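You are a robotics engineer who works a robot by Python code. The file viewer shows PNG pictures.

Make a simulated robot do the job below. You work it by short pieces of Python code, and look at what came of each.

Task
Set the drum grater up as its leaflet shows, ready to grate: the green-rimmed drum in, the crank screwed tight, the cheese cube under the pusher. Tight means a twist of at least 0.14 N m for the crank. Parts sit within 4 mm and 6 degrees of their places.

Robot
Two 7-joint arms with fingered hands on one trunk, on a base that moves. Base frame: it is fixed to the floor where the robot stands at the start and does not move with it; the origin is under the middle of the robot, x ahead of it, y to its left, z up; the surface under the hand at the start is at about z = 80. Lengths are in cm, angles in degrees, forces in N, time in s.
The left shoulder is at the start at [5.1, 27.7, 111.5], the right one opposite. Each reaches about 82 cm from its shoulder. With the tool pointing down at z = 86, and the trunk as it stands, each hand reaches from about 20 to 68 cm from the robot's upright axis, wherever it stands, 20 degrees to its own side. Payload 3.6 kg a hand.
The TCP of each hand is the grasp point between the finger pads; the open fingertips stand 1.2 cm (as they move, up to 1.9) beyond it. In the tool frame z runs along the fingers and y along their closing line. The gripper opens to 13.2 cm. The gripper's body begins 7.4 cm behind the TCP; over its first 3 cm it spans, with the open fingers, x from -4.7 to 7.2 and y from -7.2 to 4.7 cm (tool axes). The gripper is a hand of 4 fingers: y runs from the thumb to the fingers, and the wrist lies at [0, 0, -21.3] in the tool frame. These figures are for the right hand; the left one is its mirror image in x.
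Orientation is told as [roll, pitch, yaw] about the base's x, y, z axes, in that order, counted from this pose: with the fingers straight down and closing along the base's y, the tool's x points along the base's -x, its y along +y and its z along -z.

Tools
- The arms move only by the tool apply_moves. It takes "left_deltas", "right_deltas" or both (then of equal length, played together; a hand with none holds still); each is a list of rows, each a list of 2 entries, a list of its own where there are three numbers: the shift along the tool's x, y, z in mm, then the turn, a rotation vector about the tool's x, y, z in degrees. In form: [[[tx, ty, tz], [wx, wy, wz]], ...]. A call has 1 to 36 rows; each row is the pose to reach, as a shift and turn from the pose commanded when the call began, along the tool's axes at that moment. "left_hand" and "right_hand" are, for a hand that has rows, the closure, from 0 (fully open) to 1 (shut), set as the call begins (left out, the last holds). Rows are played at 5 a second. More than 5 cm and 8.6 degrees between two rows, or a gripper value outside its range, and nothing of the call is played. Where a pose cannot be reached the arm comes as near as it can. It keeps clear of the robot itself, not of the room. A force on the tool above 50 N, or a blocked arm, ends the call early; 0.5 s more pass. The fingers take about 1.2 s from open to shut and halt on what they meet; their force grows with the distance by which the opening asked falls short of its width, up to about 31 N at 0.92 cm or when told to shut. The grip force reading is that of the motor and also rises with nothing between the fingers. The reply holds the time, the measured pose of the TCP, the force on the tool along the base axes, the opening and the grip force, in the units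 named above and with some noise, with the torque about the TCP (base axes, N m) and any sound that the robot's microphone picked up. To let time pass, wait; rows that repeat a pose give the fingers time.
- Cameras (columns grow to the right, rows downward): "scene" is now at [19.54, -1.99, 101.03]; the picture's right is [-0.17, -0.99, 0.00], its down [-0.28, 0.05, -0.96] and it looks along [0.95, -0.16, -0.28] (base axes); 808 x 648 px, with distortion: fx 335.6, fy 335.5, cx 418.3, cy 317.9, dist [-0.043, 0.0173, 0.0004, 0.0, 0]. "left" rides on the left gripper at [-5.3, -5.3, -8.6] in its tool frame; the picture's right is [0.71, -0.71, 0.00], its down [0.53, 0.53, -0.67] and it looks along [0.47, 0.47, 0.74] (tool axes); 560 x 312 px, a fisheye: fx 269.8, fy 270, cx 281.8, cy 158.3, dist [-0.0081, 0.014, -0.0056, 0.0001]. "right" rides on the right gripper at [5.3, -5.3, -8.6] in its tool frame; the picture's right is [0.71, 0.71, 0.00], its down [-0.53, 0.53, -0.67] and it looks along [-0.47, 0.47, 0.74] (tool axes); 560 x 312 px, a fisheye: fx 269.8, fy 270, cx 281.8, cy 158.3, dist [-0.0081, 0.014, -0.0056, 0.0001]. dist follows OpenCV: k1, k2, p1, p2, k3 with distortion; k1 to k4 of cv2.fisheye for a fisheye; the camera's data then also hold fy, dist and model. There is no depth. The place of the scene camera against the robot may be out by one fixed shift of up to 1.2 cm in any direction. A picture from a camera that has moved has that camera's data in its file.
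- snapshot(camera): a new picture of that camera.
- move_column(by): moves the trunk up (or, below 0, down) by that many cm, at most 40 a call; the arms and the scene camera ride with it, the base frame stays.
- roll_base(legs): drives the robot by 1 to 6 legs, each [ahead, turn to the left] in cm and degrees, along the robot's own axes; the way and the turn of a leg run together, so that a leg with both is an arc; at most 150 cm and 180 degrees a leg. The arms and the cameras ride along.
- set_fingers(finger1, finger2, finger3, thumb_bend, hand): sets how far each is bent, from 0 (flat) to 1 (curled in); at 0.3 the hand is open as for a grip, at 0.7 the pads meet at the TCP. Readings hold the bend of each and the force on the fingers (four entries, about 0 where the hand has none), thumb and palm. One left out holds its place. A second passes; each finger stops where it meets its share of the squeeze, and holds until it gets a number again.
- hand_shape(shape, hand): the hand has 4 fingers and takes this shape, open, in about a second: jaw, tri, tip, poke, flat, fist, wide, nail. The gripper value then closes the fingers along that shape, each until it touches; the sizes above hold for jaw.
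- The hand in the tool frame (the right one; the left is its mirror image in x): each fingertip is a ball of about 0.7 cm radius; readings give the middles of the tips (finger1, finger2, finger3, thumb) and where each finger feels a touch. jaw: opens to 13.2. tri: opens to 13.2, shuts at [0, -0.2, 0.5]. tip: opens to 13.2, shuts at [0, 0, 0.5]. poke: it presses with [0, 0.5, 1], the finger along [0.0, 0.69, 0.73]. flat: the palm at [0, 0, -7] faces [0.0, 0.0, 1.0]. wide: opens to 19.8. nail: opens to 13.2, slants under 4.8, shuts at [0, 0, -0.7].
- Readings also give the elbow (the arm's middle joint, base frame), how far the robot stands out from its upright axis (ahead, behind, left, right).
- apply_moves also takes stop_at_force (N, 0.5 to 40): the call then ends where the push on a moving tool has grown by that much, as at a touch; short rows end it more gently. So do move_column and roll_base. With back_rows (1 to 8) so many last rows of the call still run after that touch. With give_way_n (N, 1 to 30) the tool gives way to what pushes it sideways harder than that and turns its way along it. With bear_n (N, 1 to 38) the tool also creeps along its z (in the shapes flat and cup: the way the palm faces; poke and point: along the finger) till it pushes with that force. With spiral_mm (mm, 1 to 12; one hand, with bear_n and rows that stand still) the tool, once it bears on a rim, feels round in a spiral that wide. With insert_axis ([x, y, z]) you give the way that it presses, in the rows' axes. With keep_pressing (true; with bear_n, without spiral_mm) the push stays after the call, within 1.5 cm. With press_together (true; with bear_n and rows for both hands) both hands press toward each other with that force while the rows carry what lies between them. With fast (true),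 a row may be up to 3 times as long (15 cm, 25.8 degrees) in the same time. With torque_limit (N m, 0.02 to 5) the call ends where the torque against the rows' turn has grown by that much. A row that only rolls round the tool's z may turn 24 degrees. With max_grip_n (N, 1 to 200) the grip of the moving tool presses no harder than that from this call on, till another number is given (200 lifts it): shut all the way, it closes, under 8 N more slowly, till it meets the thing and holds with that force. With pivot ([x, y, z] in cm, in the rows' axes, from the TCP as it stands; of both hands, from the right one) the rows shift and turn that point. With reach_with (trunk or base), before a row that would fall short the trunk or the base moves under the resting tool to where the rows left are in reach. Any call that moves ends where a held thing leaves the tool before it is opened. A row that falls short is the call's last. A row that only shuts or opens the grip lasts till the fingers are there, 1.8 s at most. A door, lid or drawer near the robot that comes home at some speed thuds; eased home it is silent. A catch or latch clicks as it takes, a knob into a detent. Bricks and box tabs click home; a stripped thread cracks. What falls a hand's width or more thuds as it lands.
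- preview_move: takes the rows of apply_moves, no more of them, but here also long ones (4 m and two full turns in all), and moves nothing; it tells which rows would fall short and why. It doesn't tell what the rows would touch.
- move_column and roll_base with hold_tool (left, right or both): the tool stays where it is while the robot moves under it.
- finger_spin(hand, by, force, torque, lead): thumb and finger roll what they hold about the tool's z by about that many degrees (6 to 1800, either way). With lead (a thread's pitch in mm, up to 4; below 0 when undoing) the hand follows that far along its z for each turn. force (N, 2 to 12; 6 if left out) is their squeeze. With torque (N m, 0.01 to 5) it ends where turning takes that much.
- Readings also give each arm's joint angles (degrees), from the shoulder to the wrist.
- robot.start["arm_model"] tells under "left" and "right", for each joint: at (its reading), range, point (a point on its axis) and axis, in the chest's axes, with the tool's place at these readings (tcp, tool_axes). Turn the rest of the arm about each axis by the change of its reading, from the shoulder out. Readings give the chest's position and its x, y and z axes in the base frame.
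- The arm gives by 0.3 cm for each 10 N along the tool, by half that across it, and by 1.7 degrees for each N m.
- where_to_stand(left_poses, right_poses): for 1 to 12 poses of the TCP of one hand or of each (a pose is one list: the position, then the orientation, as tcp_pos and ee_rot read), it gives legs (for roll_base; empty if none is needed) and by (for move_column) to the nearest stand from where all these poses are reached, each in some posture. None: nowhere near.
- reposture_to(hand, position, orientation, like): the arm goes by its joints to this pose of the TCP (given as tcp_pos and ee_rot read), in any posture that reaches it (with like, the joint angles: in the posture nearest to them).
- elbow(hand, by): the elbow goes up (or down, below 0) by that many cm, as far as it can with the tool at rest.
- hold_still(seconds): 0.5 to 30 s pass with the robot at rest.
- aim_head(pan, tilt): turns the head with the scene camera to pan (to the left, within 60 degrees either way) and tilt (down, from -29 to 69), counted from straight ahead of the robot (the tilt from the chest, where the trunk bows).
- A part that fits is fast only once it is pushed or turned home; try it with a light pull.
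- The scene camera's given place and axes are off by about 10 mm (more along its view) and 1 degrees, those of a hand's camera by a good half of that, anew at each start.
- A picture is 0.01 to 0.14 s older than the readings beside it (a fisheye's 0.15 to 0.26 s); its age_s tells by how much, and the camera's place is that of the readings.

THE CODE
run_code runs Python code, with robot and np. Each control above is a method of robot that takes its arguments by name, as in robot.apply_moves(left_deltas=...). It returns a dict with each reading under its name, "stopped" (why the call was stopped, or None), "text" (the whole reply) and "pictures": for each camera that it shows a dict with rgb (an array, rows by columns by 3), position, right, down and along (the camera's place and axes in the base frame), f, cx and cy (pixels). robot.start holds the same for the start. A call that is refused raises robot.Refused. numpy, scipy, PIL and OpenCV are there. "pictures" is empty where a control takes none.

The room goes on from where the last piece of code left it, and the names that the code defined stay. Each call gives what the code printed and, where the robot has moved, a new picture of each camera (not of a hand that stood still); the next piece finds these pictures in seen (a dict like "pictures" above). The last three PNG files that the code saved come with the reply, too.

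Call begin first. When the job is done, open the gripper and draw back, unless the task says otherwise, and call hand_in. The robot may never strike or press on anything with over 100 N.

Request:
begin()

```text
The code runs in /workdir/runs/start0.
time: 0.0
left_tcp_pos: [45.99, 23.15, 105.04]
left_ee_rot: [-0.1, 0.1, 0.0]
left_ft_force: [0.8, -0.3, -0.3]
left_wrist_torque: [-0.03, 0.03, -0.01]
left_grip_width: 13.21
left_finger_force: 0.0
left_shape: jaw
left_bend: [0.3, 0.3, 0.3, 0.3]
left_finger forces: [0.0, 0.1, 0.0, 0.1, 0.0, 0.0]
left_fingertips: [[-7.28, 0.04, 0.56], [0.01, 7.31, 0.45], [7.25, 0.03, 0.49], [0.0, -7.33, 0.46]]
left_joint angles: [85.4, 57.4, -49.6, 98.6, -80.7, 111.3, -28.1]
left_elbow: [30.41, 45.6, 115.43]
right_tcp_pos: [46.1, -14.52, 101.53]
right_ee_rot: [0.1, 0.1, 0.0]
right_ft_force: [-0.8, 0.1, -0.2]
right_wrist_torque: [0.03, 0.02, -0.01]
right_grip_width: 13.21
right_finger_force: 0.0
right_shape: jaw
right_bend: [0.3, 0.3, 0.3, 0.3]
right_finger forces: [0.0, 0.0, 0.1, 0.0, 0.0, 0.1]
right_fingertips: [[7.24, 0.04, 0.48], [0.05, 7.19, 0.42], [-7.25, 0.04, 0.5], [0.07, -7.24, 0.47]]
right_joint angles: [81.7, 40.0, -44.8, 96.0, 89.1, -115.2, -19.2]
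right_elbow: [34.55, -38.47, 110.84]
trunk travel left (down, up): [-37.5, 30.1]
robot x, y, heading: [0.34, -0.17, -0.1]
stands out: [54.1, 25.0, 52.7, 45.4]
chest position: [1.14, 0.09, 109.8]
chest axes: [[0.9987, 0.0, -0.0503], [0.0, 1.0, 0.0], [0.0503, 0.0, 0.9987]]
head pan, tilt: [-9.6, 16.3]
at 0 s; pictures: scene, right, left
```

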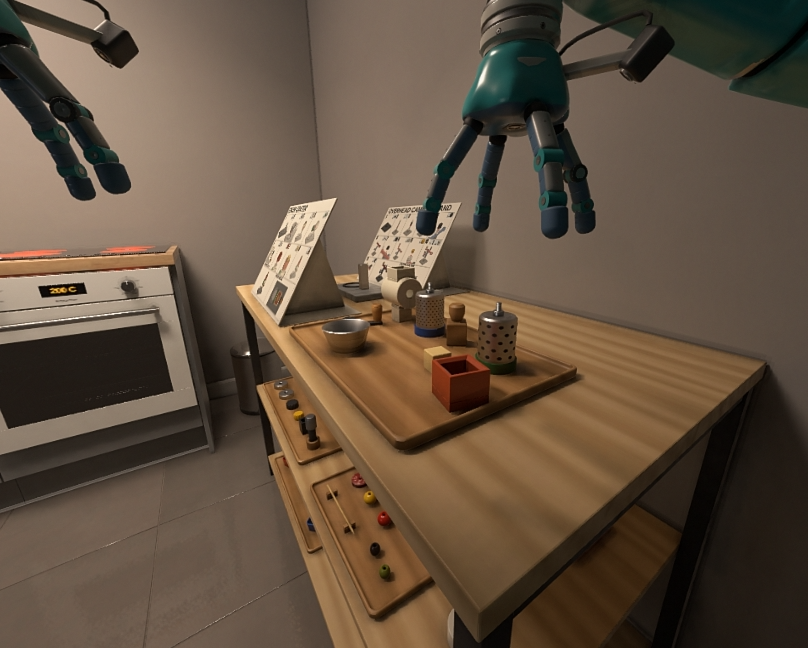

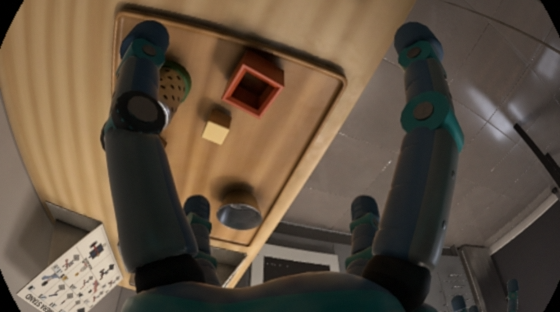

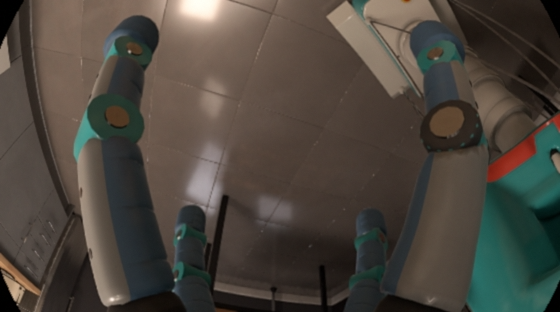

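```python
import numpy as np, cv2, json
from PIL import Image
s=robot.start
print(s.keys())
for k,v in s['pictures'].items():
    print(k,{a:(b if a!='rgb' else b.shape) for a,b in v.items()})
print(s['arm_model'])
def crop(pic,box,scale,name):
    im=Image.fromarray(pic['rgb'] if isinstance(pic,dict) else pic).crop(box)
    im=im.resize((int(im.width*scale),int(im.height*scale)),Image.LANCZOS); im.save(name)
crop(s['pictures']['scene'],(230,180,600,460),3,'a.png')
```

```text
dict_keys(['stopped', 'text', 'time', 'left_tcp_pos', 'left_ee_rot', 'left_ft_force', 'left_wrist_torque', 'left_grip_width', 'left_finger_force', 'left_shape', 'left_bend', 'left_finger forces', 'left_fingertips', 'left_joint angles', 'left_elbow', 'right_tcp_pos', 'right_ee_rot', 'right_ft_force', 'right_wrist_torque', 'right_grip_width', 'right_finger_force', 'right_shape', 'right_bend', 'right_finger forces', 'right_fingertips', 'right_joint angles', 'right_elbow', 'trunk travel left (down, up)', 'robot x, y, heading', 'stands out', 'chest position', 'chest axes', 'head pan, tilt', 'pictures', 'arm_model'])
scene {'position': array([ 19.54,  -1.99, 101.03]), 'right': array([-1.671e-01, -9.859e-01,  2.000e-04]), 'down': array([-0.277 ,  0.0468, -0.9597]), 'along': array([ 0.9462, -0.1604, -0.281 ]), 'f': 335.6, 'cx': 418.3, 'cy': 317.9, 'fy': 335.5, 'dist': array([-0.043 ,  0.0173,  0.0004,  0.    ,  0.    ]), 'model': 'radial', 'age_s': 0.03, 'rgb': (648, 808, 3)}
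right {'position': array([ 40.71, -19.9 , 110.1 ]), 'right': array([-7.073e-01,  7.069e-01,  2.000e-04]), 'down': array([0.5259, 0.5261, 0.6683]), 'along': array([ 0.4723,  0.4729, -0.7438]), 'f': 269.8, 'cx': 281.8, 'cy': 158.3, 'fy': 270.0, 'dist': array([-0.0081,  0.014 , -0.0056,  0.0001]), 'model': 'fisheye', 'age_s': 0.223, 'rgb': (312, 560, 3)}
left {'position': array([ 51.22,  17.97, 113.55]), 'right': array([-0.7068, -0.7074,  0.    ]), 'down': array([-0.5253,  0.5249,  0.6697]), 'along': array([-0.4737,  0.4733, -0.7427]), 'f': 269.8, 'cx': 281.8, 'cy': 158.3, 'fy': 270.0, 'dist': array([-0.0081,  0.014 , -0.0056,  0.0001]), 'model': 'fisheye', 'age_s': 0.18, 'rgb': (312, 560, 3)}
{'left': {'at': [85.43, 57.37, -49.58, 98.62, -80.7, 111.25, -28.13], 'range': [[-66.0, 170.0], [-23.0, 147.0], [-147.0, 147.0], [2.0, 144.0], [-164.0, 164.0], [-115.0, 115.0], [-172.0, 172.0]], 'point': [[1.88, 21.46, 0.15], [3.88, 27.71, 1.92], [11.01, 33.65, 3.16], [29.22, 45.36, 7.26], [35.52, 39.29, 11.37], [43.76, 23.2, 18.89], [44.04, 23.2, 13.4]], 'axis': [[0.0003, -0.9553, -0.2955], [0.0788, -0.2946, 0.9524], [-0.7615, -0.6343, -0.1332], [0.3572, -0.2392, -0.9029], [-0.4206, 0.8219, -0.3842], [0.8807, 0.4715, 0.0445], [-0.0504, 0.0, 0.9987]], 'slides': [False, False, False, False, False, False, False], 'tcp': [44.84, 23.2, -2.37], 'tool_axes': [[-0.9987, 0.0, -0.0504], [0.0, 1.0, 0.0], [0.0504, 0.0, -0.9987]]}, 'right': {'at': [81.66, 39.99, -44.81, 96.0, 89.08, -115.21, -19.23], 'range': [[-66.0, 170.0], [-23.0, 147.0], [-147.0, 147.0], [2.0, 144.0], [-164.0, 164.0], [-115.0, 115.0], [-172.0, 172.0]], 'point': [[1.88, -21.46, 0.15], [3.87, -27.75, 1.79], [12.4, -31.59, 1.68], [33.41, -38.16, 2.69], [38.71, -31.22, 6.85], [44.1, -14.48, 15.46], [44.38, -14.48, 9.97]], 'axis':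 [[-0.0003, -0.9553, 0.2955], [-0.144, -0.2924, -0.9454], [0.9122, -0.4097, -0.0122], [-0.1707, -0.4069, 0.8974], [0.2753, 0.8548, 0.44], [0.9432, -0.3287, 0.0483], [0.0509, -0.0006, -0.9987]], 'slides': [False, False, False, False, False, False, False], 'tcp': [45.18, -14.49, -5.8], 'tool_axes': [[-0.9987, -0.0008, -0.0509], [-0.0007, 1.0, -0.0007], [0.0509, -0.0006, -0.9987]]}}
at 0 s; pictures: a.png
```

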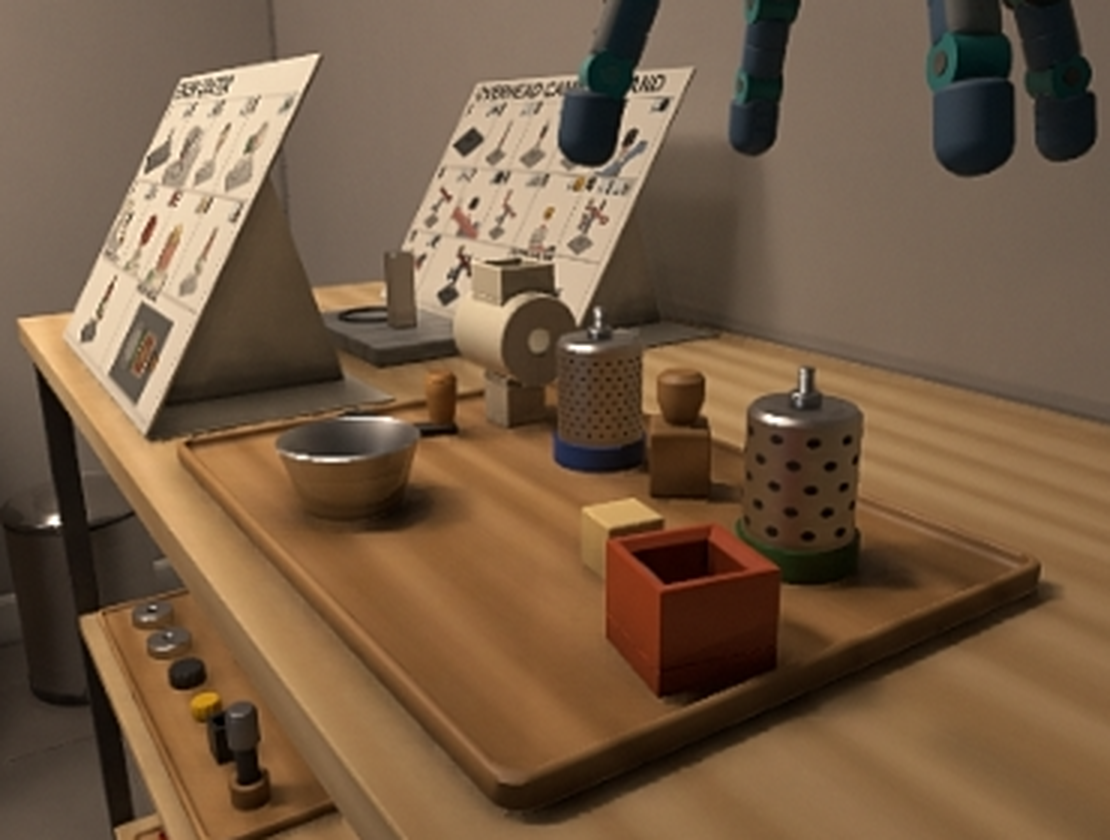

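```python
from scipy.spatial.transform import Rotation as Rot
def Kof(p): return np.array([[p['f'],0,p['cx']],[0,p.get('fy',p['f']),p['cy']],[0,0,1.]])
def ray(p,u,v):
    pt=np.array([[[u,v]]],float)
    if p['model']=='fisheye': n=cv2.fisheye.undistortPoints(pt,Kof(p),np.array(p['dist'],float))[0,0]
    else: n=cv2.undistortPoints(pt,Kof(p),np.array(p['dist'],float))[0,0]
    d=n[0]*np.array(p['right'])+n[1]*np.array(p['down'])+np.array(p['along'])
    return np.array(p['position'],float),d/np.linalg.norm(d)
def onz(p,u,v,z):
    o,d=ray(p,u,v); return o+d*(z-o[2])/d[2]
def proj(p,X):
    X=np.atleast_2d(np.array(X,float))-np.array(p['position'])
    c=np.stack([X@np.array(p['right']),X@np.array(p['down']),X@np.array(p['along'])],1)
    if p['model']=='fisheye':
        r=np.hypot(c[:,0],c[:,1]); th=np.arctan2(r,c[:,2]); k=p['dist']
        td=th*(1+k[0]*th**2+k[1]*th**4+k[2]*th**6+k[3]*th**8)
        s_=td/np.maximum(r,1e-9)
        return np.stack([p['f']*c[:,0]*s_+p['cx'],p['fy']*c[:,1]*s_+p['cy']],1)
    return cv2.projectPoints(c.reshape(-1,1,3),np.zeros(3),np.zeros(3),Kof(p),np.array(p['dist'],float))[0].reshape(-1,2)
def tri(obs):
    A=np.zeros((3,3));b=np.zeros(3);rs=[]
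    for p,u,v in obs:
        o,d=ray(p,u,v);M=np.eye(3)-np.outer(d,d);A+=M;b+=M@o;rs.append((o,M))
    X=np.linalg.solve(A,b); return X,[round(float(np.linalg.norm(M@(X-o))),2) for o,M in rs]
np.set_printoptions(precision=2,suppress=True,linewidth=160)
P=s['pictures']['scene']
for n,(u,v) in dict(near=(477,613),far=(237,288),right=(767,362),tray1=(400,447),tray2=(577,372),tray3=(290,327),red=(455,412),green=(497,372),blue=(430,335),body=(402,322),bowl=(347,352),leaf1=(280,326),leaf2=(252,292),leafB=(420,300),crank=(376,324)).items():
    print(n,onz(P,u,v,80))
```

```text
near [31.79 -7.41 80.  ]
far [134.45  38.49  80.  ]
right [ 57.02 -63.88  80.  ]
tray1 [46.88 -4.83 80.  ]
tray2 [ 59.06 -31.99  80.  ]
tray3 [88.2  13.07 80.  ]
red [ 51.97 -11.74  80.  ]
green [ 61.1  -20.54  80.  ]
blue [ 78.58 -14.25  80.  ]
body [ 87.85 -10.03  80.  ]
bowl [72.48  1.02 80.  ]
leaf1 [89.25 15.27 80.  ]
leaf2 [126.79  31.61  80.  ]
leafB [107.41 -17.36  80.  ]
crank [87.34 -4.47 80.  ]
at 0 s; pictures: none, as the robot has not moved
```

```python
ims=[]
looks=[]
for pan,tilt in [(25,35),(60,30),(-55,35)]:
    r=robot.aim_head(pan=pan,tilt=tilt)
    r=robot.snapshot(camera='scene')
    looks.append(r['pictures']['scene'])
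    Image.fromarray(looks[-1]['rgb']).save(f'l{len(looks)}.png')
print(r['text'])
```

```text
taken
at 5 s; pictures: scene, l1.png, l2.png, l3.png
```

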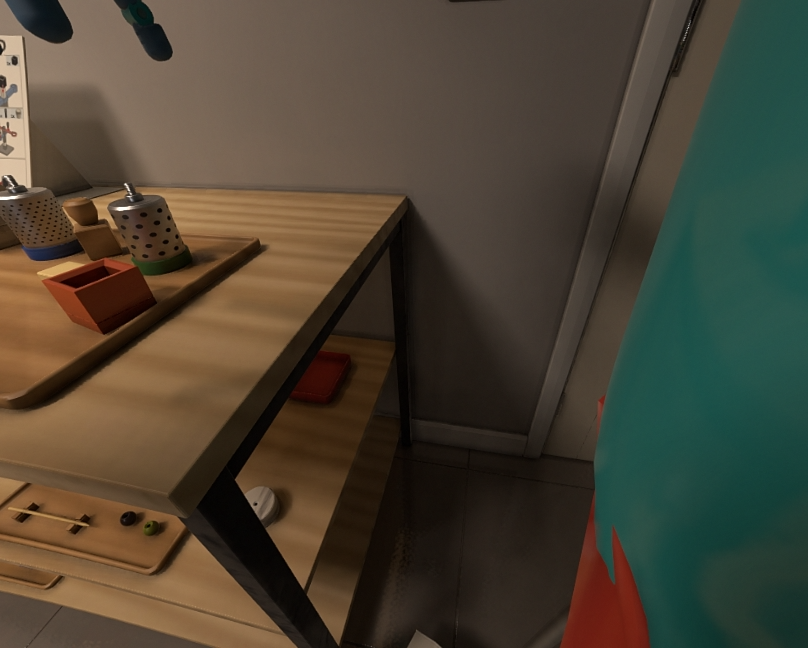

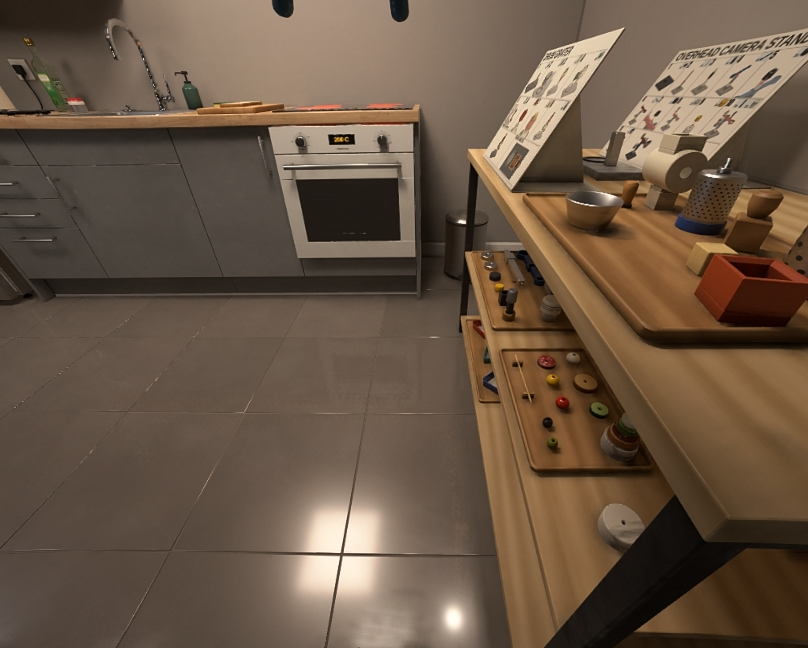

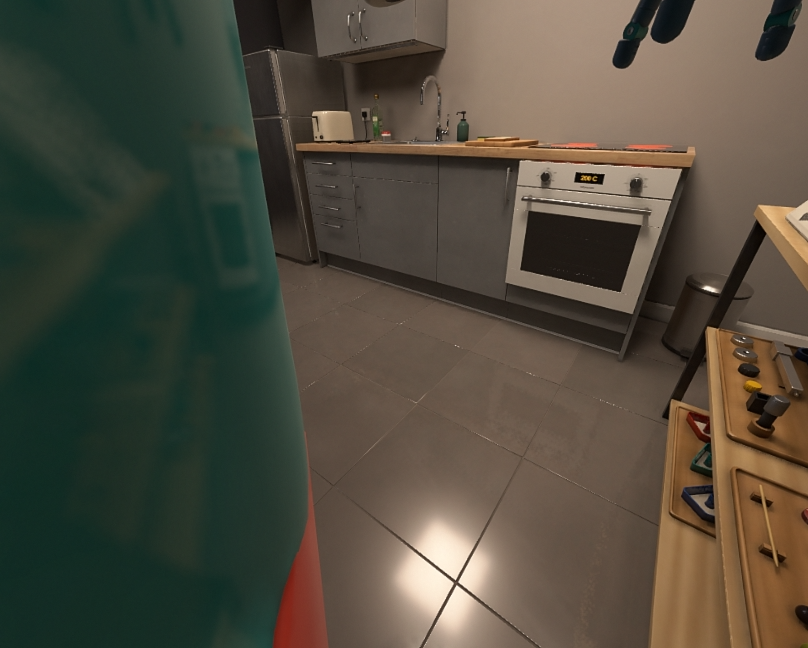

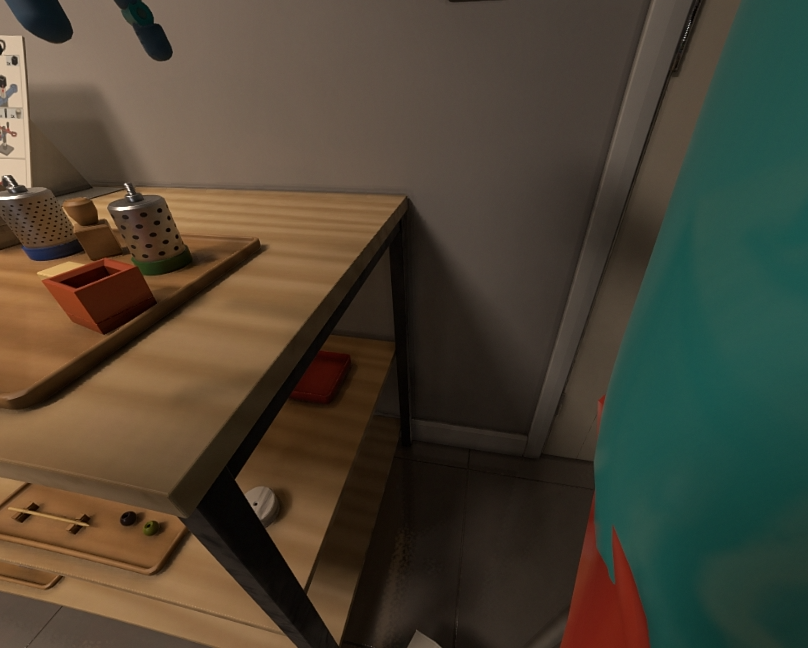

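```python
def show(r,keys=None):
    print('stopped:',r['stopped'])
    for k,v in r.items():
        if k in('text','pictures','stopped','arm_model'): continue
        if keys is None or any(q in k for q in keys): print(' ',k,v)
PL=s['pictures']['left']
for z in (10,20,30): print(z,onz(PL,328,15,z),onz(PL,395,103,z))
r=robot.aim_head(pan=0,tilt=35)
r=robot.move_column(by=18); show(r,['tcp','chest','trunk'])
r=robot.roll_base(legs=[[-8,0],[0,66]]); show(r,['tcp','robot','stands'])
```

```text
10 [24.27 20.28 10.  ] [-27.57  22.18  10.  ]
20 [26.87 20.06 20.  ] [-19.97  21.77  20.  ]
30 [29.47 19.84 30.  ] [-12.36  21.37  30.  ]
stopped: None
  left_tcp_pos [45.88, 23.18, 122.71]
  right_tcp_pos [46.22, -14.39, 119.54]
  trunk travel left (down, up) [-55.5, 12.1]
  chest position [0.27, 0.02, 127.8]
  chest axes [[1.0, 0.0, -0.005], [0.0, 1.0, 0.0], [0.005, 0.0, 1.0]]
stopped: None
  left_tcp_pos [-5.76, 49.14, 122.95]
  right_tcp_pos [28.77, 34.14, 119.51]
  robot x, y, heading [-3.18, -2.1, 65.9]
  stands out [54.2, 25.0, 52.3, 45.0]
at 14 s; pictures: scene, right, left
```

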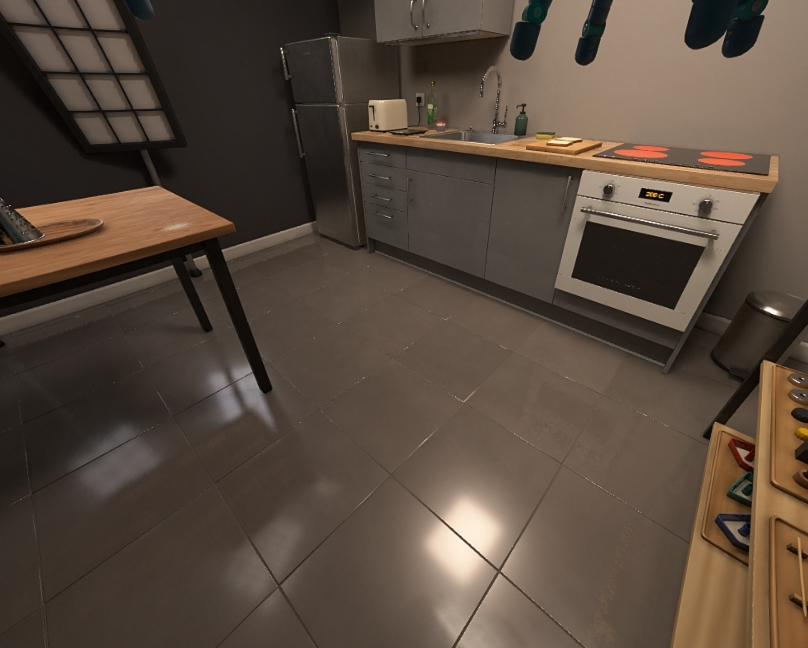

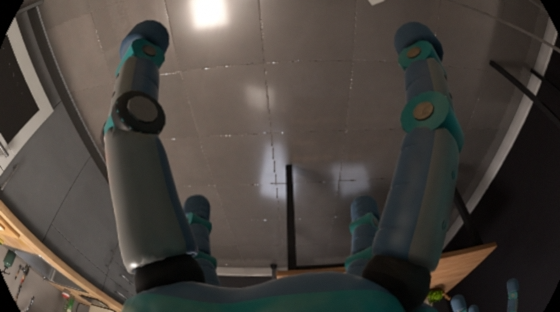

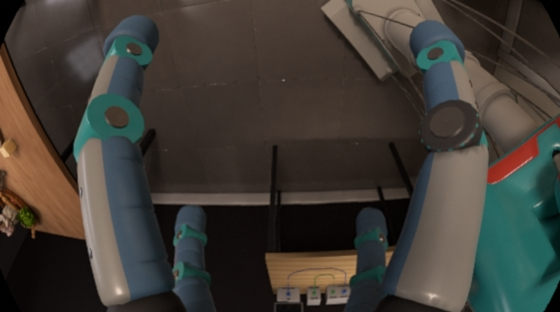

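```python
O=np.array([31.8,-7.4]); TH=24.1
U=np.array([np.cos(np.radians(TH)),np.sin(np.radians(TH))]); W=np.array([U[1],-U[0]])
def uw(X): X=np.array(X)[:2]-O; return np.array([X@U,X@W])
def xy(u,w): return O+u*U+w*W
def wrap(a): return (a+180)%360-180
pose=np.array(r['robot x, y, heading'])
print(uw(pose))
r=robot.roll_base(legs=[[62,0],[0,-42]]); show(r,['robot'])
pose=np.array(r['robot x, y, heading']); print(uw(pose))
d=70-uw(pose)[0]
r=robot.roll_base(legs=[[float(d),0],[0,float(wrap(TH-90-pose[2]))]]); show(r,['robot','tcp'])
pose=np.array(r['robot x, y, heading']); print(uw(pose))
```

```text
[-29.77 -19.12]
stopped: None
  robot x, y, heading [19.76, 56.01, 23.5]
[ 14.9 -62.8]
stopped: None
  left_tcp_pos [115.69, 48.21, 123.04]
  right_tcp_pos [80.98, 33.34, 119.53]
  robot x, y, heading [76.76, 81.34, -66.6]
[ 77.28 -62.65]
at 27 s; pictures: scene, right, left
```

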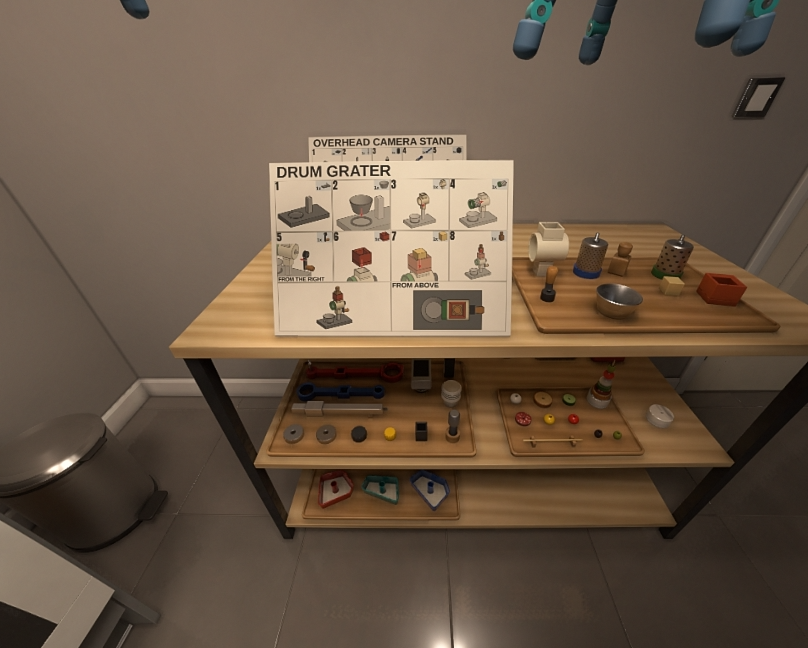

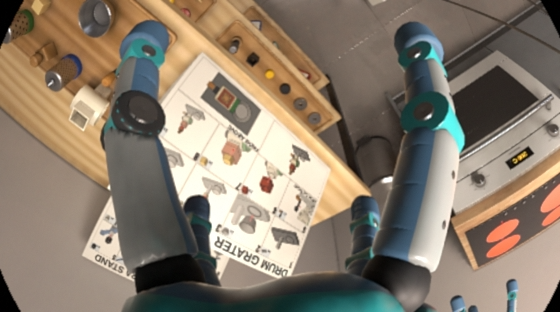

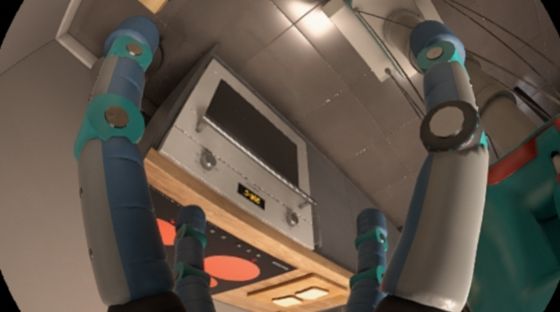

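```python
far1=seen['scene']
r=robot.roll_base(legs=[[27,0]]); show(r,['robot','tcp'])
pose=np.array(r['robot x, y, heading']); print(uw(pose))
r=robot.aim_head(pan=5,tilt=42)
P=robot.snapshot(camera='scene')['pictures']['scene']; near1=P
print(P['position'],uw(P['position']))
```

```text
stopped: None
  left_tcp_pos [126.3, 23.33, 123.0]
  right_tcp_pos [91.64, 8.36, 119.58]
  robot x, y, heading [87.32, 56.49, -66.9]
[ 76.77 -35.65]
[ 95.02  40.28 114.24] [ 77.18 -17.71]
at 31 s; pictures: scene, right, left
```

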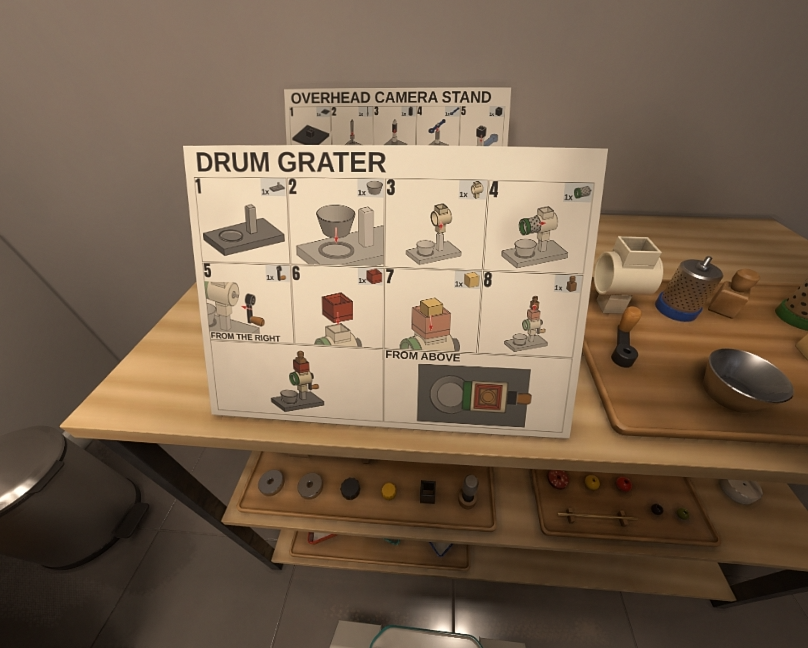

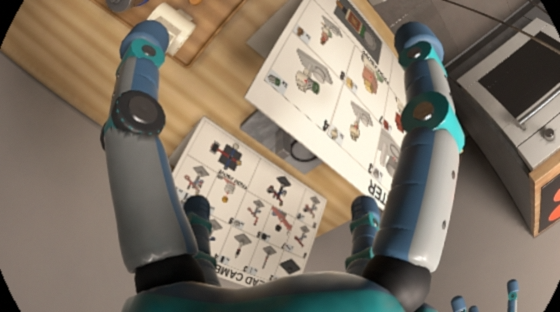

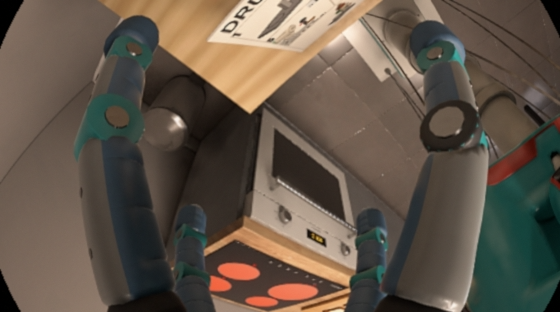

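```python
acc=[robot.snapshot(camera='scene')['pictures']['scene']['rgb'].astype(float) for i in range(4)]
av=np.mean(acc,0).astype(np.uint8)
crop(av,(190,170,400,350),6,'a.png')
crop(av,(380,170,610,360),6,'b.png')
crop(av,(250,340,550,435),5,'c.png')
```

```text
at 31 s; pictures: a.png, b.png, c.png
```

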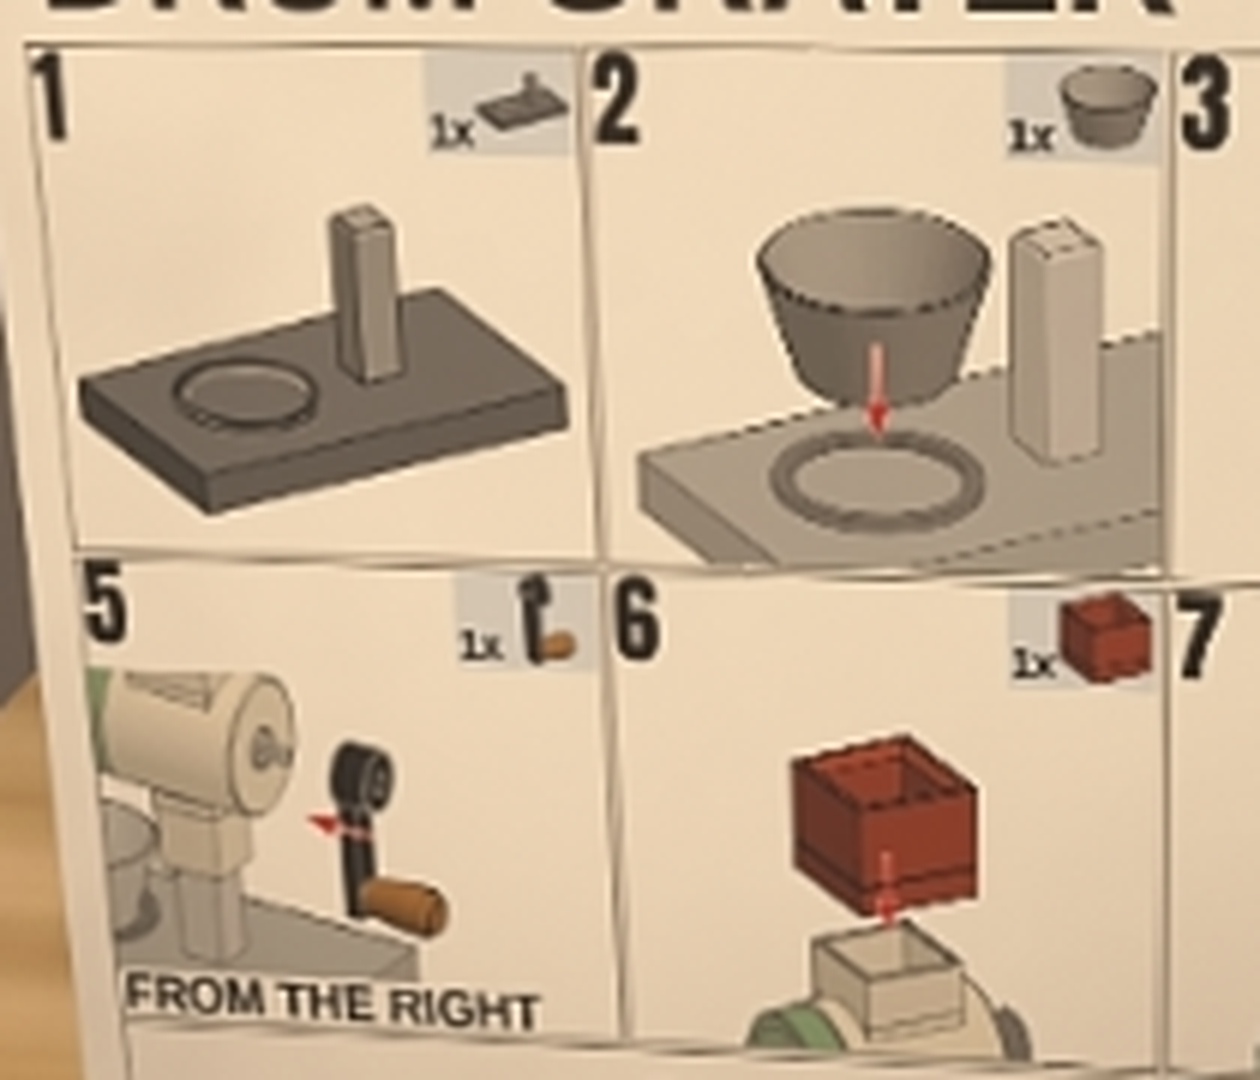

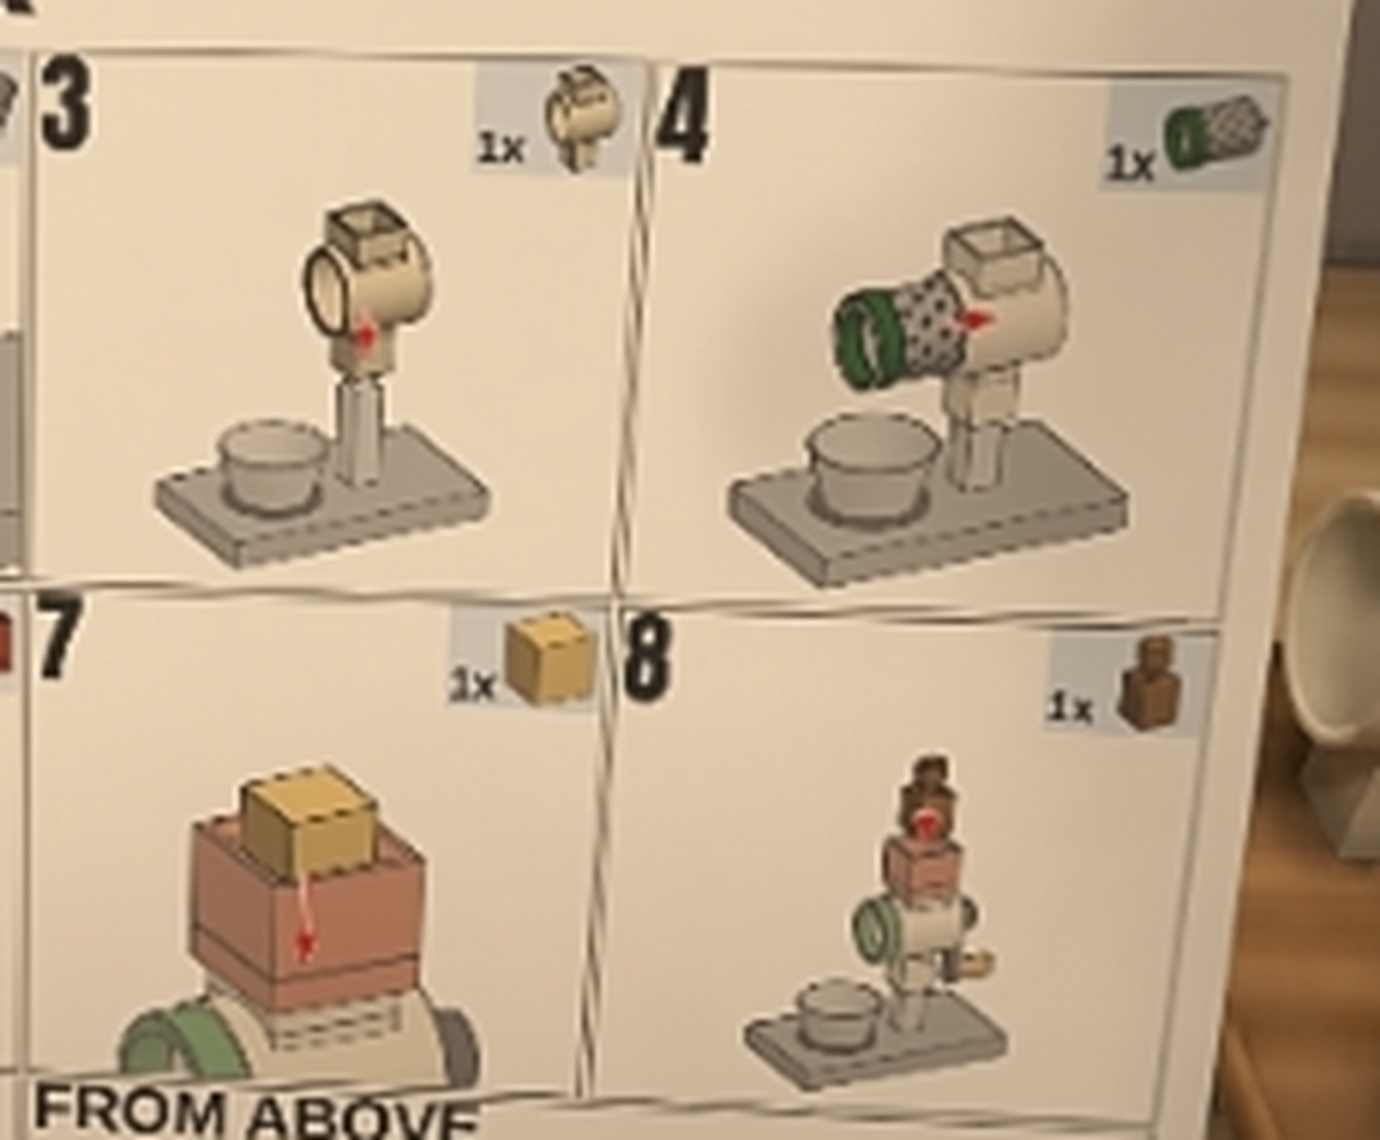

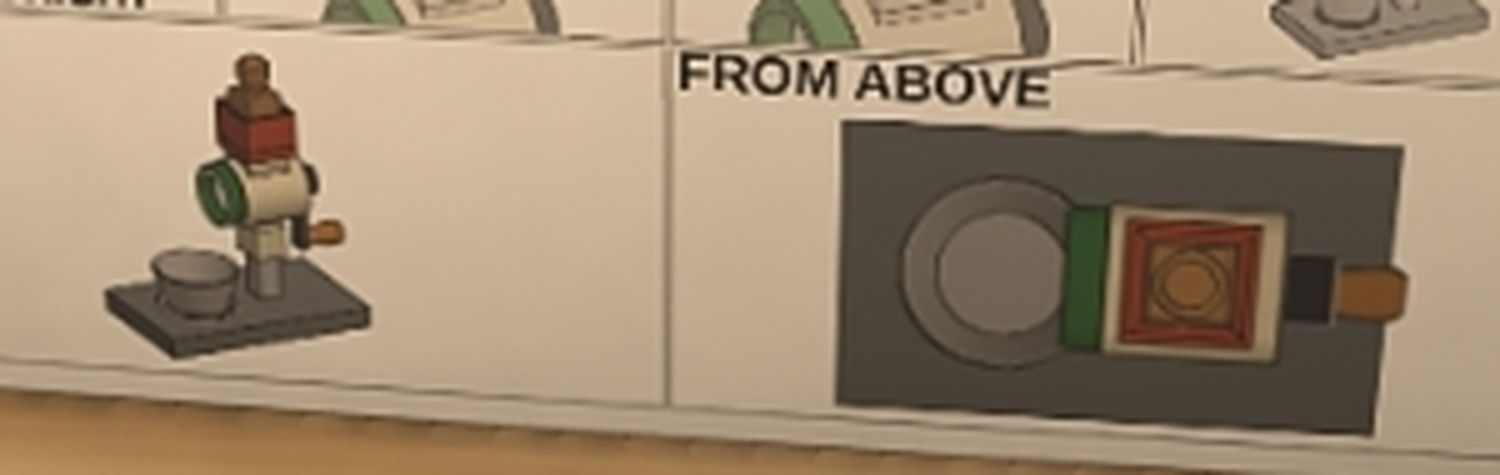

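```python
# table frame T: x into table (w), y along the edge to the left (u)
RT=np.array([[W[0],U[0],0],[W[1],U[1],0],[0,0,1.]]); OT=np.array([O[0],O[1],0.])
def toT(X): return RT.T@(np.array(X,float)-OT)
def toB(X): return RT@np.array(X,float)+OT
R0=np.diag([-1.,1,-1])
def Rof(e): return Rot.from_euler('xyz',e,degrees=True).as_matrix()@R0
def eul(R): return Rot.from_matrix(R@R0).as_euler('xyz',degrees=True)
def picT(p):
    if p.get('T'): return p
    q=dict(p); q['position']=toT(p['position'])
    for k in('right','down','along'): q[k]=RT.T@np.array(p[k])
    q['T']=True; return q
last=[None]
def upd(r):
    if 'left_tcp_pos' in r: last[0]=r
    return r
def tcp(h,r=None):
    r=r or last[0]
    return toT(r[h+'_tcp_pos']), RT.T@Rof(r[h+'_ee_rot'])
def rv(v): return Rot.from_rotvec(np.array(v,float),degrees=True).as_matrix()
def ang(Ra,Rb): return np.degrees(Rot.from_matrix(Ra.T@Rb).magnitude())
def snap(c): return picT(robot.snapshot(camera=c)['pictures'][c])
def st(r=None,hs=('left','right'),fing=False):
    r=r or last[0]
    if r['stopped']: print('STOPPED:',r['stopped'])
    for h in hs:
        p,R=tcp(h,r)
        print(h,'p',p,'eulT',eul(R),'F',RT.T@np.array(r[h+'_ft_force']),'M',RT.T@np.array(r[h+'_wrist_torque']),'w',r[h+'_grip_width'],'gf',r[h+'_finger_force'])
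        print('    q',r[h+'_joint angles'],'elb',toT(r[h+'_elbow']))
        if fing:
            print('    bend',r[h+'_bend'],'ff',r[h+'_finger forces'],'tips',r[h+'_fingertips'])
            for k in r:
                if k.startswith(h) and 'touch' in k: print('   ',k,r[k])
    for k in r:
        if 'sound' in k or 'heard' in k: print(k,r[k])
def rob():
    x=last[0]['robot x, y, heading']; return np.array([*toT([x[0],x[1],0])[:2],wrap(x[2]-(TH-90))])
upd(robot.hold_still(seconds=0.5)); st(); print(rob()); print(last[0]['text'])
A=picT(far1);B=picT(near1)
for n,a,b in [('L1 topleft',(269,163),(183,146)),('L1 topright',(513,160),(608,149)),('L1 botleft',(275,335),(212,414)),('L1 botright',(511,335),(570,438)),('L2 tl',(308,137),(284,89)),('L2 tr',(466,135),(511,88)),('corner',(169,348),(60,427))]:
    print(n,*tri([(A,*a),(B,*b)]))
```

```text
left p [ 10.61  98.9  122.95] eulT [ 0.1  0.  -0.8] F [ 0.2  -0.53 -0.5 ] M [ 0.02 -0.01 -0.01] w 13.21 gf 0.1
    q [83.5, 55.3, -50.5, 95.8, -81.9, 111.1, -29.8] elb [ -4.59 120.87 133.74]
right p [ 10.22  61.13 119.43] eulT [-0.1  0.1 -0.7] F [-0.92 -0.58 -0.5 ] M [ 0.    0.   -0.03] w 13.22 gf 0.1
    q [79.1, 38.6, -44.9, 93.5, 87.7, -115.3, -21.5] elb [ -2.57  38.24 128.72]
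[-35.65  76.77  -1.  ]
time: 31.6
left_tcp_pos: [126.41, 23.3, 122.95]
left_ee_rot: [0.1, 0.0, -66.7]
left_ft_force: [-0.4, -0.4, -0.5]
left_mean force: [-0.15, 0.21, -0.06]
left_wrist_torque: [0.0, -0.02, -0.01]
left_grip_width: 13.21
left_finger_force: 0.1
left_shape: jaw
left_bend: [0.3, 0.3, 0.3, 0.3]
left_finger forces: [0.0, 0.0, 0.0, 0.0, 0.0, 0.1]
left_fingertips: [[-7.28, 0.04, 0.56], [0.01, 7.31, 0.45], [7.25, 0.03, 0.49], [0.0, -7.33, 0.46]]
left_joint angles: [83.5, 55.3, -50.5, 95.8, -81.9, 111.1, -29.8]
left_elbow: [140.26, 46.15, 133.74]
right_tcp_pos: [91.78, 8.23, 119.43]
right_ee_rot: [-0.1, 0.1, -66.6]
right_ft_force: [-0.9, 0.6, -0.5]
right_mean force: [0.49, 0.09, -0.2]
right_wrist_torque: [0.0, 0.0, -0.03]
right_grip_width: 13.22
right_finger_force: 0.1
right_shape: jaw
right_bend: [0.3, 0.3, 0.3, 0.3]
right_finger forces: [0.0, 0.1, 0.0, 0.0, 0.1, 0.0]
right_fingertips: [[7.24, 0.04, 0.48], [0.05, 7.19, 0.42], [-7.25, 0.04, 0.5], [0.07, -7.24, 0.47]]
right_joint angles: [79.1, 38.6, -44.9, 93.5, 87.7, -115.3, -21.5]
right_elbow: [65.66, 10.56, 128.72]
trunk travel left (down, up): [-55.5, 12.1]
robot x, y, heading: [87.32, 56.49, -66.9]
stands out: [54.1, 25.8, 52.1, 45.3]
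chest position: [87.29, 56.1, 127.73]
chest axes: [[0.3948, -0.9187, -0.0048], [0.9188, 0.3948, 0.0], [0.0019, -0.0044, 1.0]]
head pan, tilt: [5.0, 42.1]
L1 topleft [ 10.24  98.58 106.46] [0.2, 0.2]
L1 topright [ 26.68  57.39 103.26] [0.52, 0.52]
L1 botleft [  0.43 100.84  81.52] [0.65, 0.65]
L1 botright [ 2.54 60.38 78.67] [0.82, 0.82]
L2 tl [ 31.92  98.1  107.55] [0.19, 0.19]
L2 tr [138.58  51.91  95.52] [1.08, 1.08]
corner [ -2.04 117.65  80.83] [0.45, 0.45]
at 32 s; pictures: scene
```

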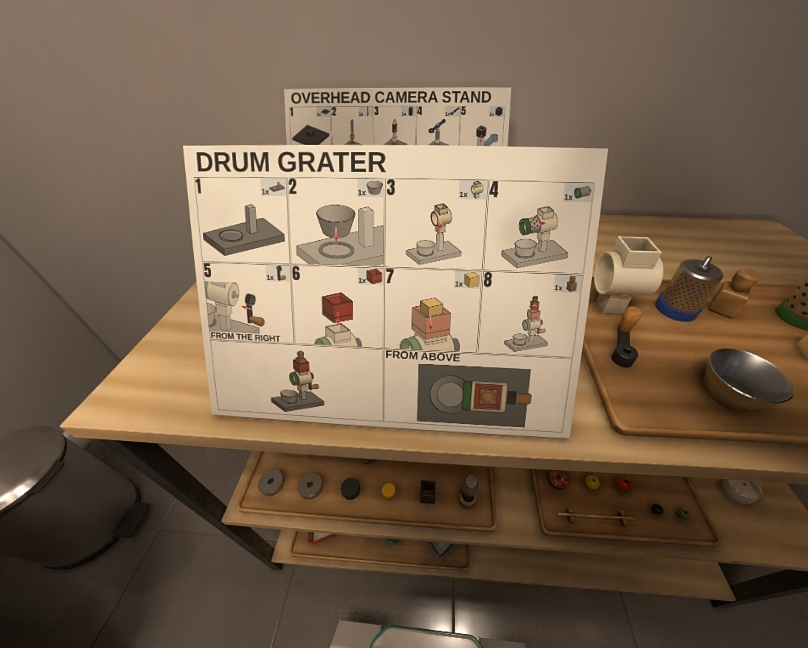

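```python
def rows_to(h,way,step=3.0,astep=6.0,p0=None,Rr=None):
    if p0 is None: p0,Rr=tcp(h)
    rows=[];pa,Ra=p0,Rr
    for pb,Rb in way:
        pb=np.array(pb,float) if pb is not None else pa
        Rb=Ra if Rb is None else Rb
        n=max(1,int(np.ceil(max(np.linalg.norm(pb-pa)/step,ang(Ra,Rb)/astep))))
        w=Rot.from_matrix(Ra.T@Rb).as_rotvec()
        for i in range(1,n+1):
            p=pa+(pb-pa)*i/n; R=Ra@Rot.from_rotvec(w*i/n).as_matrix()
            rows.append([(Rr.T@(p-p0)*10).tolist(),Rot.from_matrix(Rr.T@R).as_rotvec(degrees=True).tolist()])
        pa,Ra=pb,Rb
    return rows
def prev(h,way):
    rows=rows_to(h,way,step=8,astep=15)
    r=robot.preview_move(**{h+'_deltas':rows[:36]}); print(r['text']); return r
def go(h,p=None,R=None,way=None,step=3.0,astep=6.0,grip=None,quiet=False,**kw):
    way=way or [(p,R)]
    rows=rows_to(h,way,step,astep)
    assert len(rows)<=36,len(rows)
    a={h+'_deltas':rows}
    if grip is not None: a[h+'_hand']=grip
    r=upd(robot.apply_moves(**a,**kw))
    if not quiet: st(r,(h,))
    elif r['stopped']: print('STOPPED',r['stopped'])
    return r
def E(r=0,p=0,y=0): return Rof([r,p,y])
def save(pic,name,scale=2,box=None):
    im=pic['rgb'] if isinstance(pic,dict) else pic
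    crop(im,box or (0,0,im.shape[1],im.shape[0]),scale,name)
prev('right',[((25,70,116),E())])
r=go('right',(25,70,116),E())
upd(robot.hand_shape(shape='wide',hand='right'))
c1=snap('right'); save(c1,'a.png',2.5); print(last[0]['right_fingertips'])
```

```text
right hand would fall short: row 3 (row 3: the arm is stretched; short by 0.8 cm and 0.0 degrees; no clear posture reaches the last pose from here; it does with the base 10.0 cm ahead and 0.0 to the left; it does with the tool turned by [-5.0, -14.0, 0.0] degrees about the base axes; with reach_with the robot looks for a place from which the rows are in reach)
right fingertips at the last pose, as now bent (base frame): [[102.9, 5.1, 115.7], [112.4, 1.4, 115.7], [108.8, -8.1, 115.7], [99.2, -4.5, 115.7]]
right p [ 24.3   69.56 116.29] eulT [ 0.  -0.1 -0.1] F [-0.32  0.25 -0.2 ] M [-0.01  0.02  0.04] w 13.22 gf 0.0
    q [102.1, 3.5, -66.9, 8.8, 87.6, -97.3, -65.1] elb [ -2.96  60.13 134.07]
[[10.45, 0.08, -1.69], [-0.05, 10.4, -1.73], [-10.42, 0.0, -1.65], [0.03, -10.34, -1.78]]
at 34 s; pictures: scene, right, a.png
```

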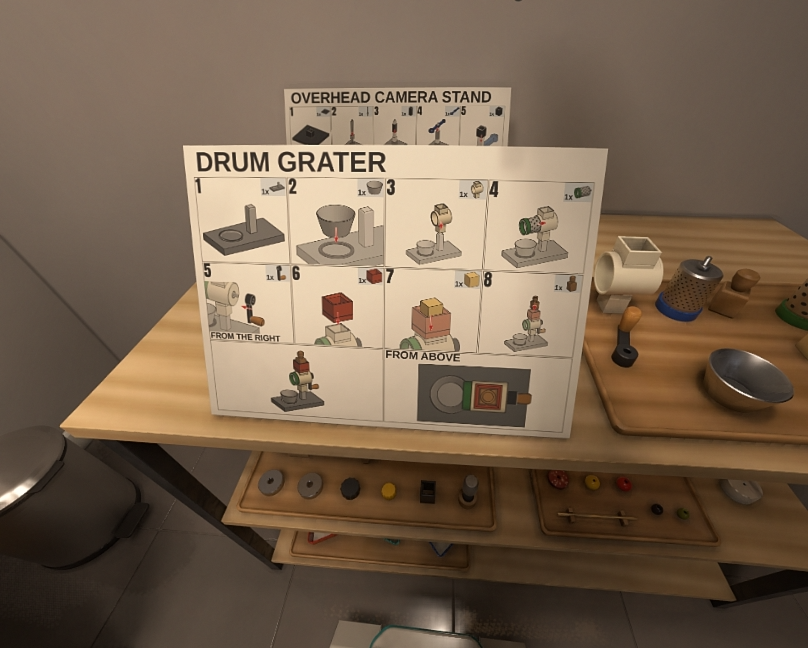

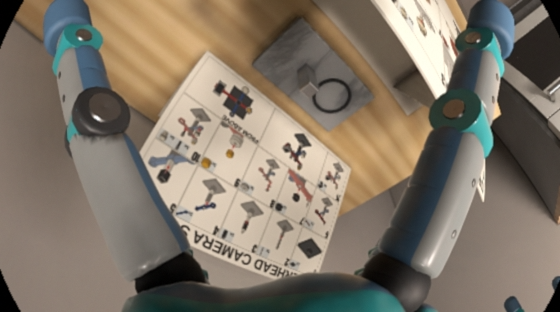

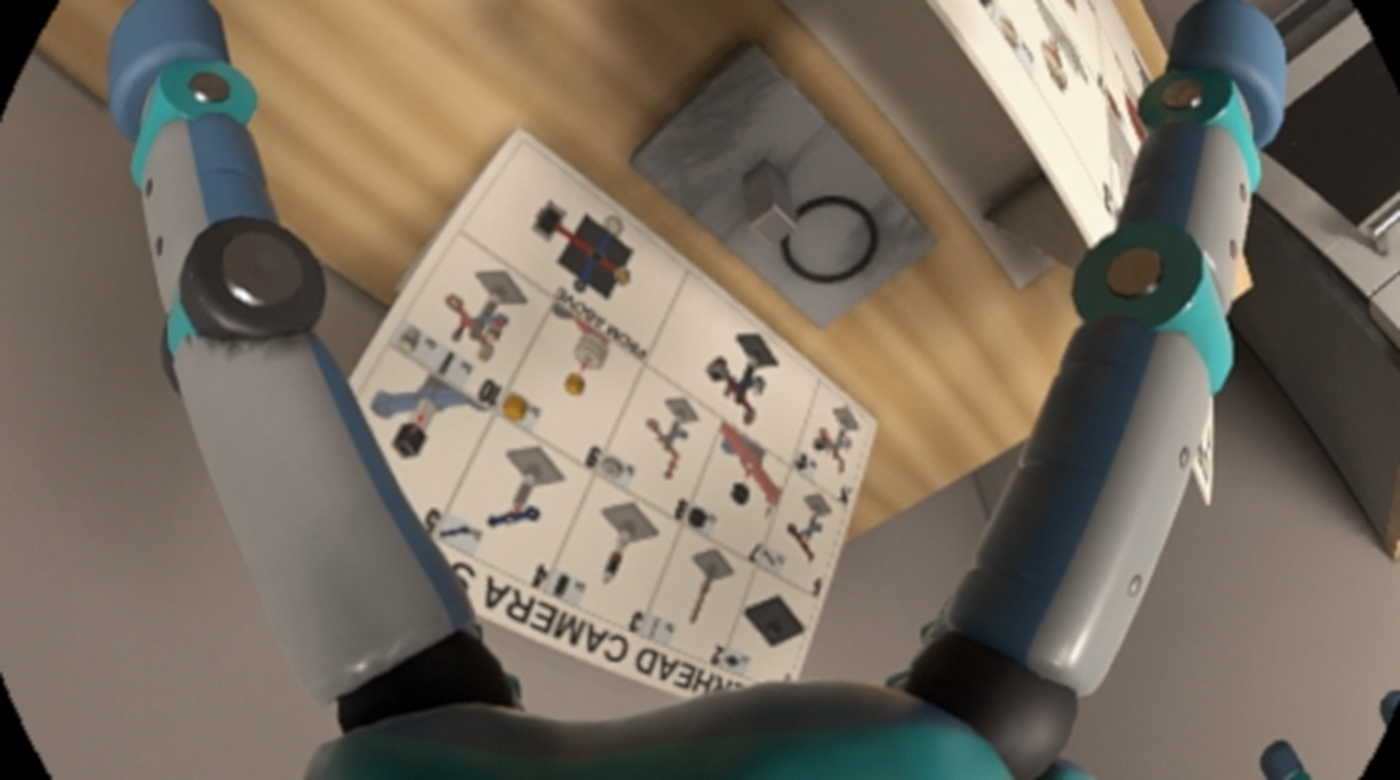

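```python
for n,(u,v,z) in dict(b1=(752,45,82),b2=(632,162,82),b3=(823,327,82),b4=(936,242,82),ring=(829,240,82.3),posttop=(774,224,89),L2a=(520,128,80),L2b=(878,420,80),foot=(1022,288,80)).items():
    print(n,onz(c1,u/2.5,v/2.5,z))
r=go('right',(20,82,114),E(0,-5,0))
c2=snap('right'); save(c2,'a.png',2.5)
r=go('right',(22,56,114),E(0,-5,20))
c3=snap('right'); save(c3,'b.png',2.5)
```

```text
b1 [23.56 72.57 82.  ]
b2 [34.88 72.74 82.  ]
b3 [34.64 92.63 82.  ]
b4 [23.39 92.5  82.  ]
ring [29.25 86.68 82.3 ]
posttop [29.34 79.98 89.  ]
L2a [38.98 65.48 80.  ]
L2b [ 38.36 106.18  80.  ]
foot [ 20.18 102.75  80.  ]
right p [ 20.63  79.51 114.56] eulT [ 0.  -4.2 -0.2] F [-0.74 -0.43  0.8 ] M [ 0.01 -0.    0.02] w 19.49 gf 0.0
    q [98.8, -0.2, -60.8, 26.5, 79.1, -94.0, -45.5] elb [ -3.4   61.42 132.6 ]
right p [ 21.95  55.89 113.77] eulT [ 0.2 -4.8 20.2] F [-0.08 -0.18  0.  ] M [-0.01  0.   -0.01] w 19.55 gf 0.1
    q [80.2, 39.5, -56.8, 69.1, 81.0, -97.1, -67.4] elb [ -2.5   38.08 129.95]
at 39 s; pictures: scene, right, a.png, b.png
```

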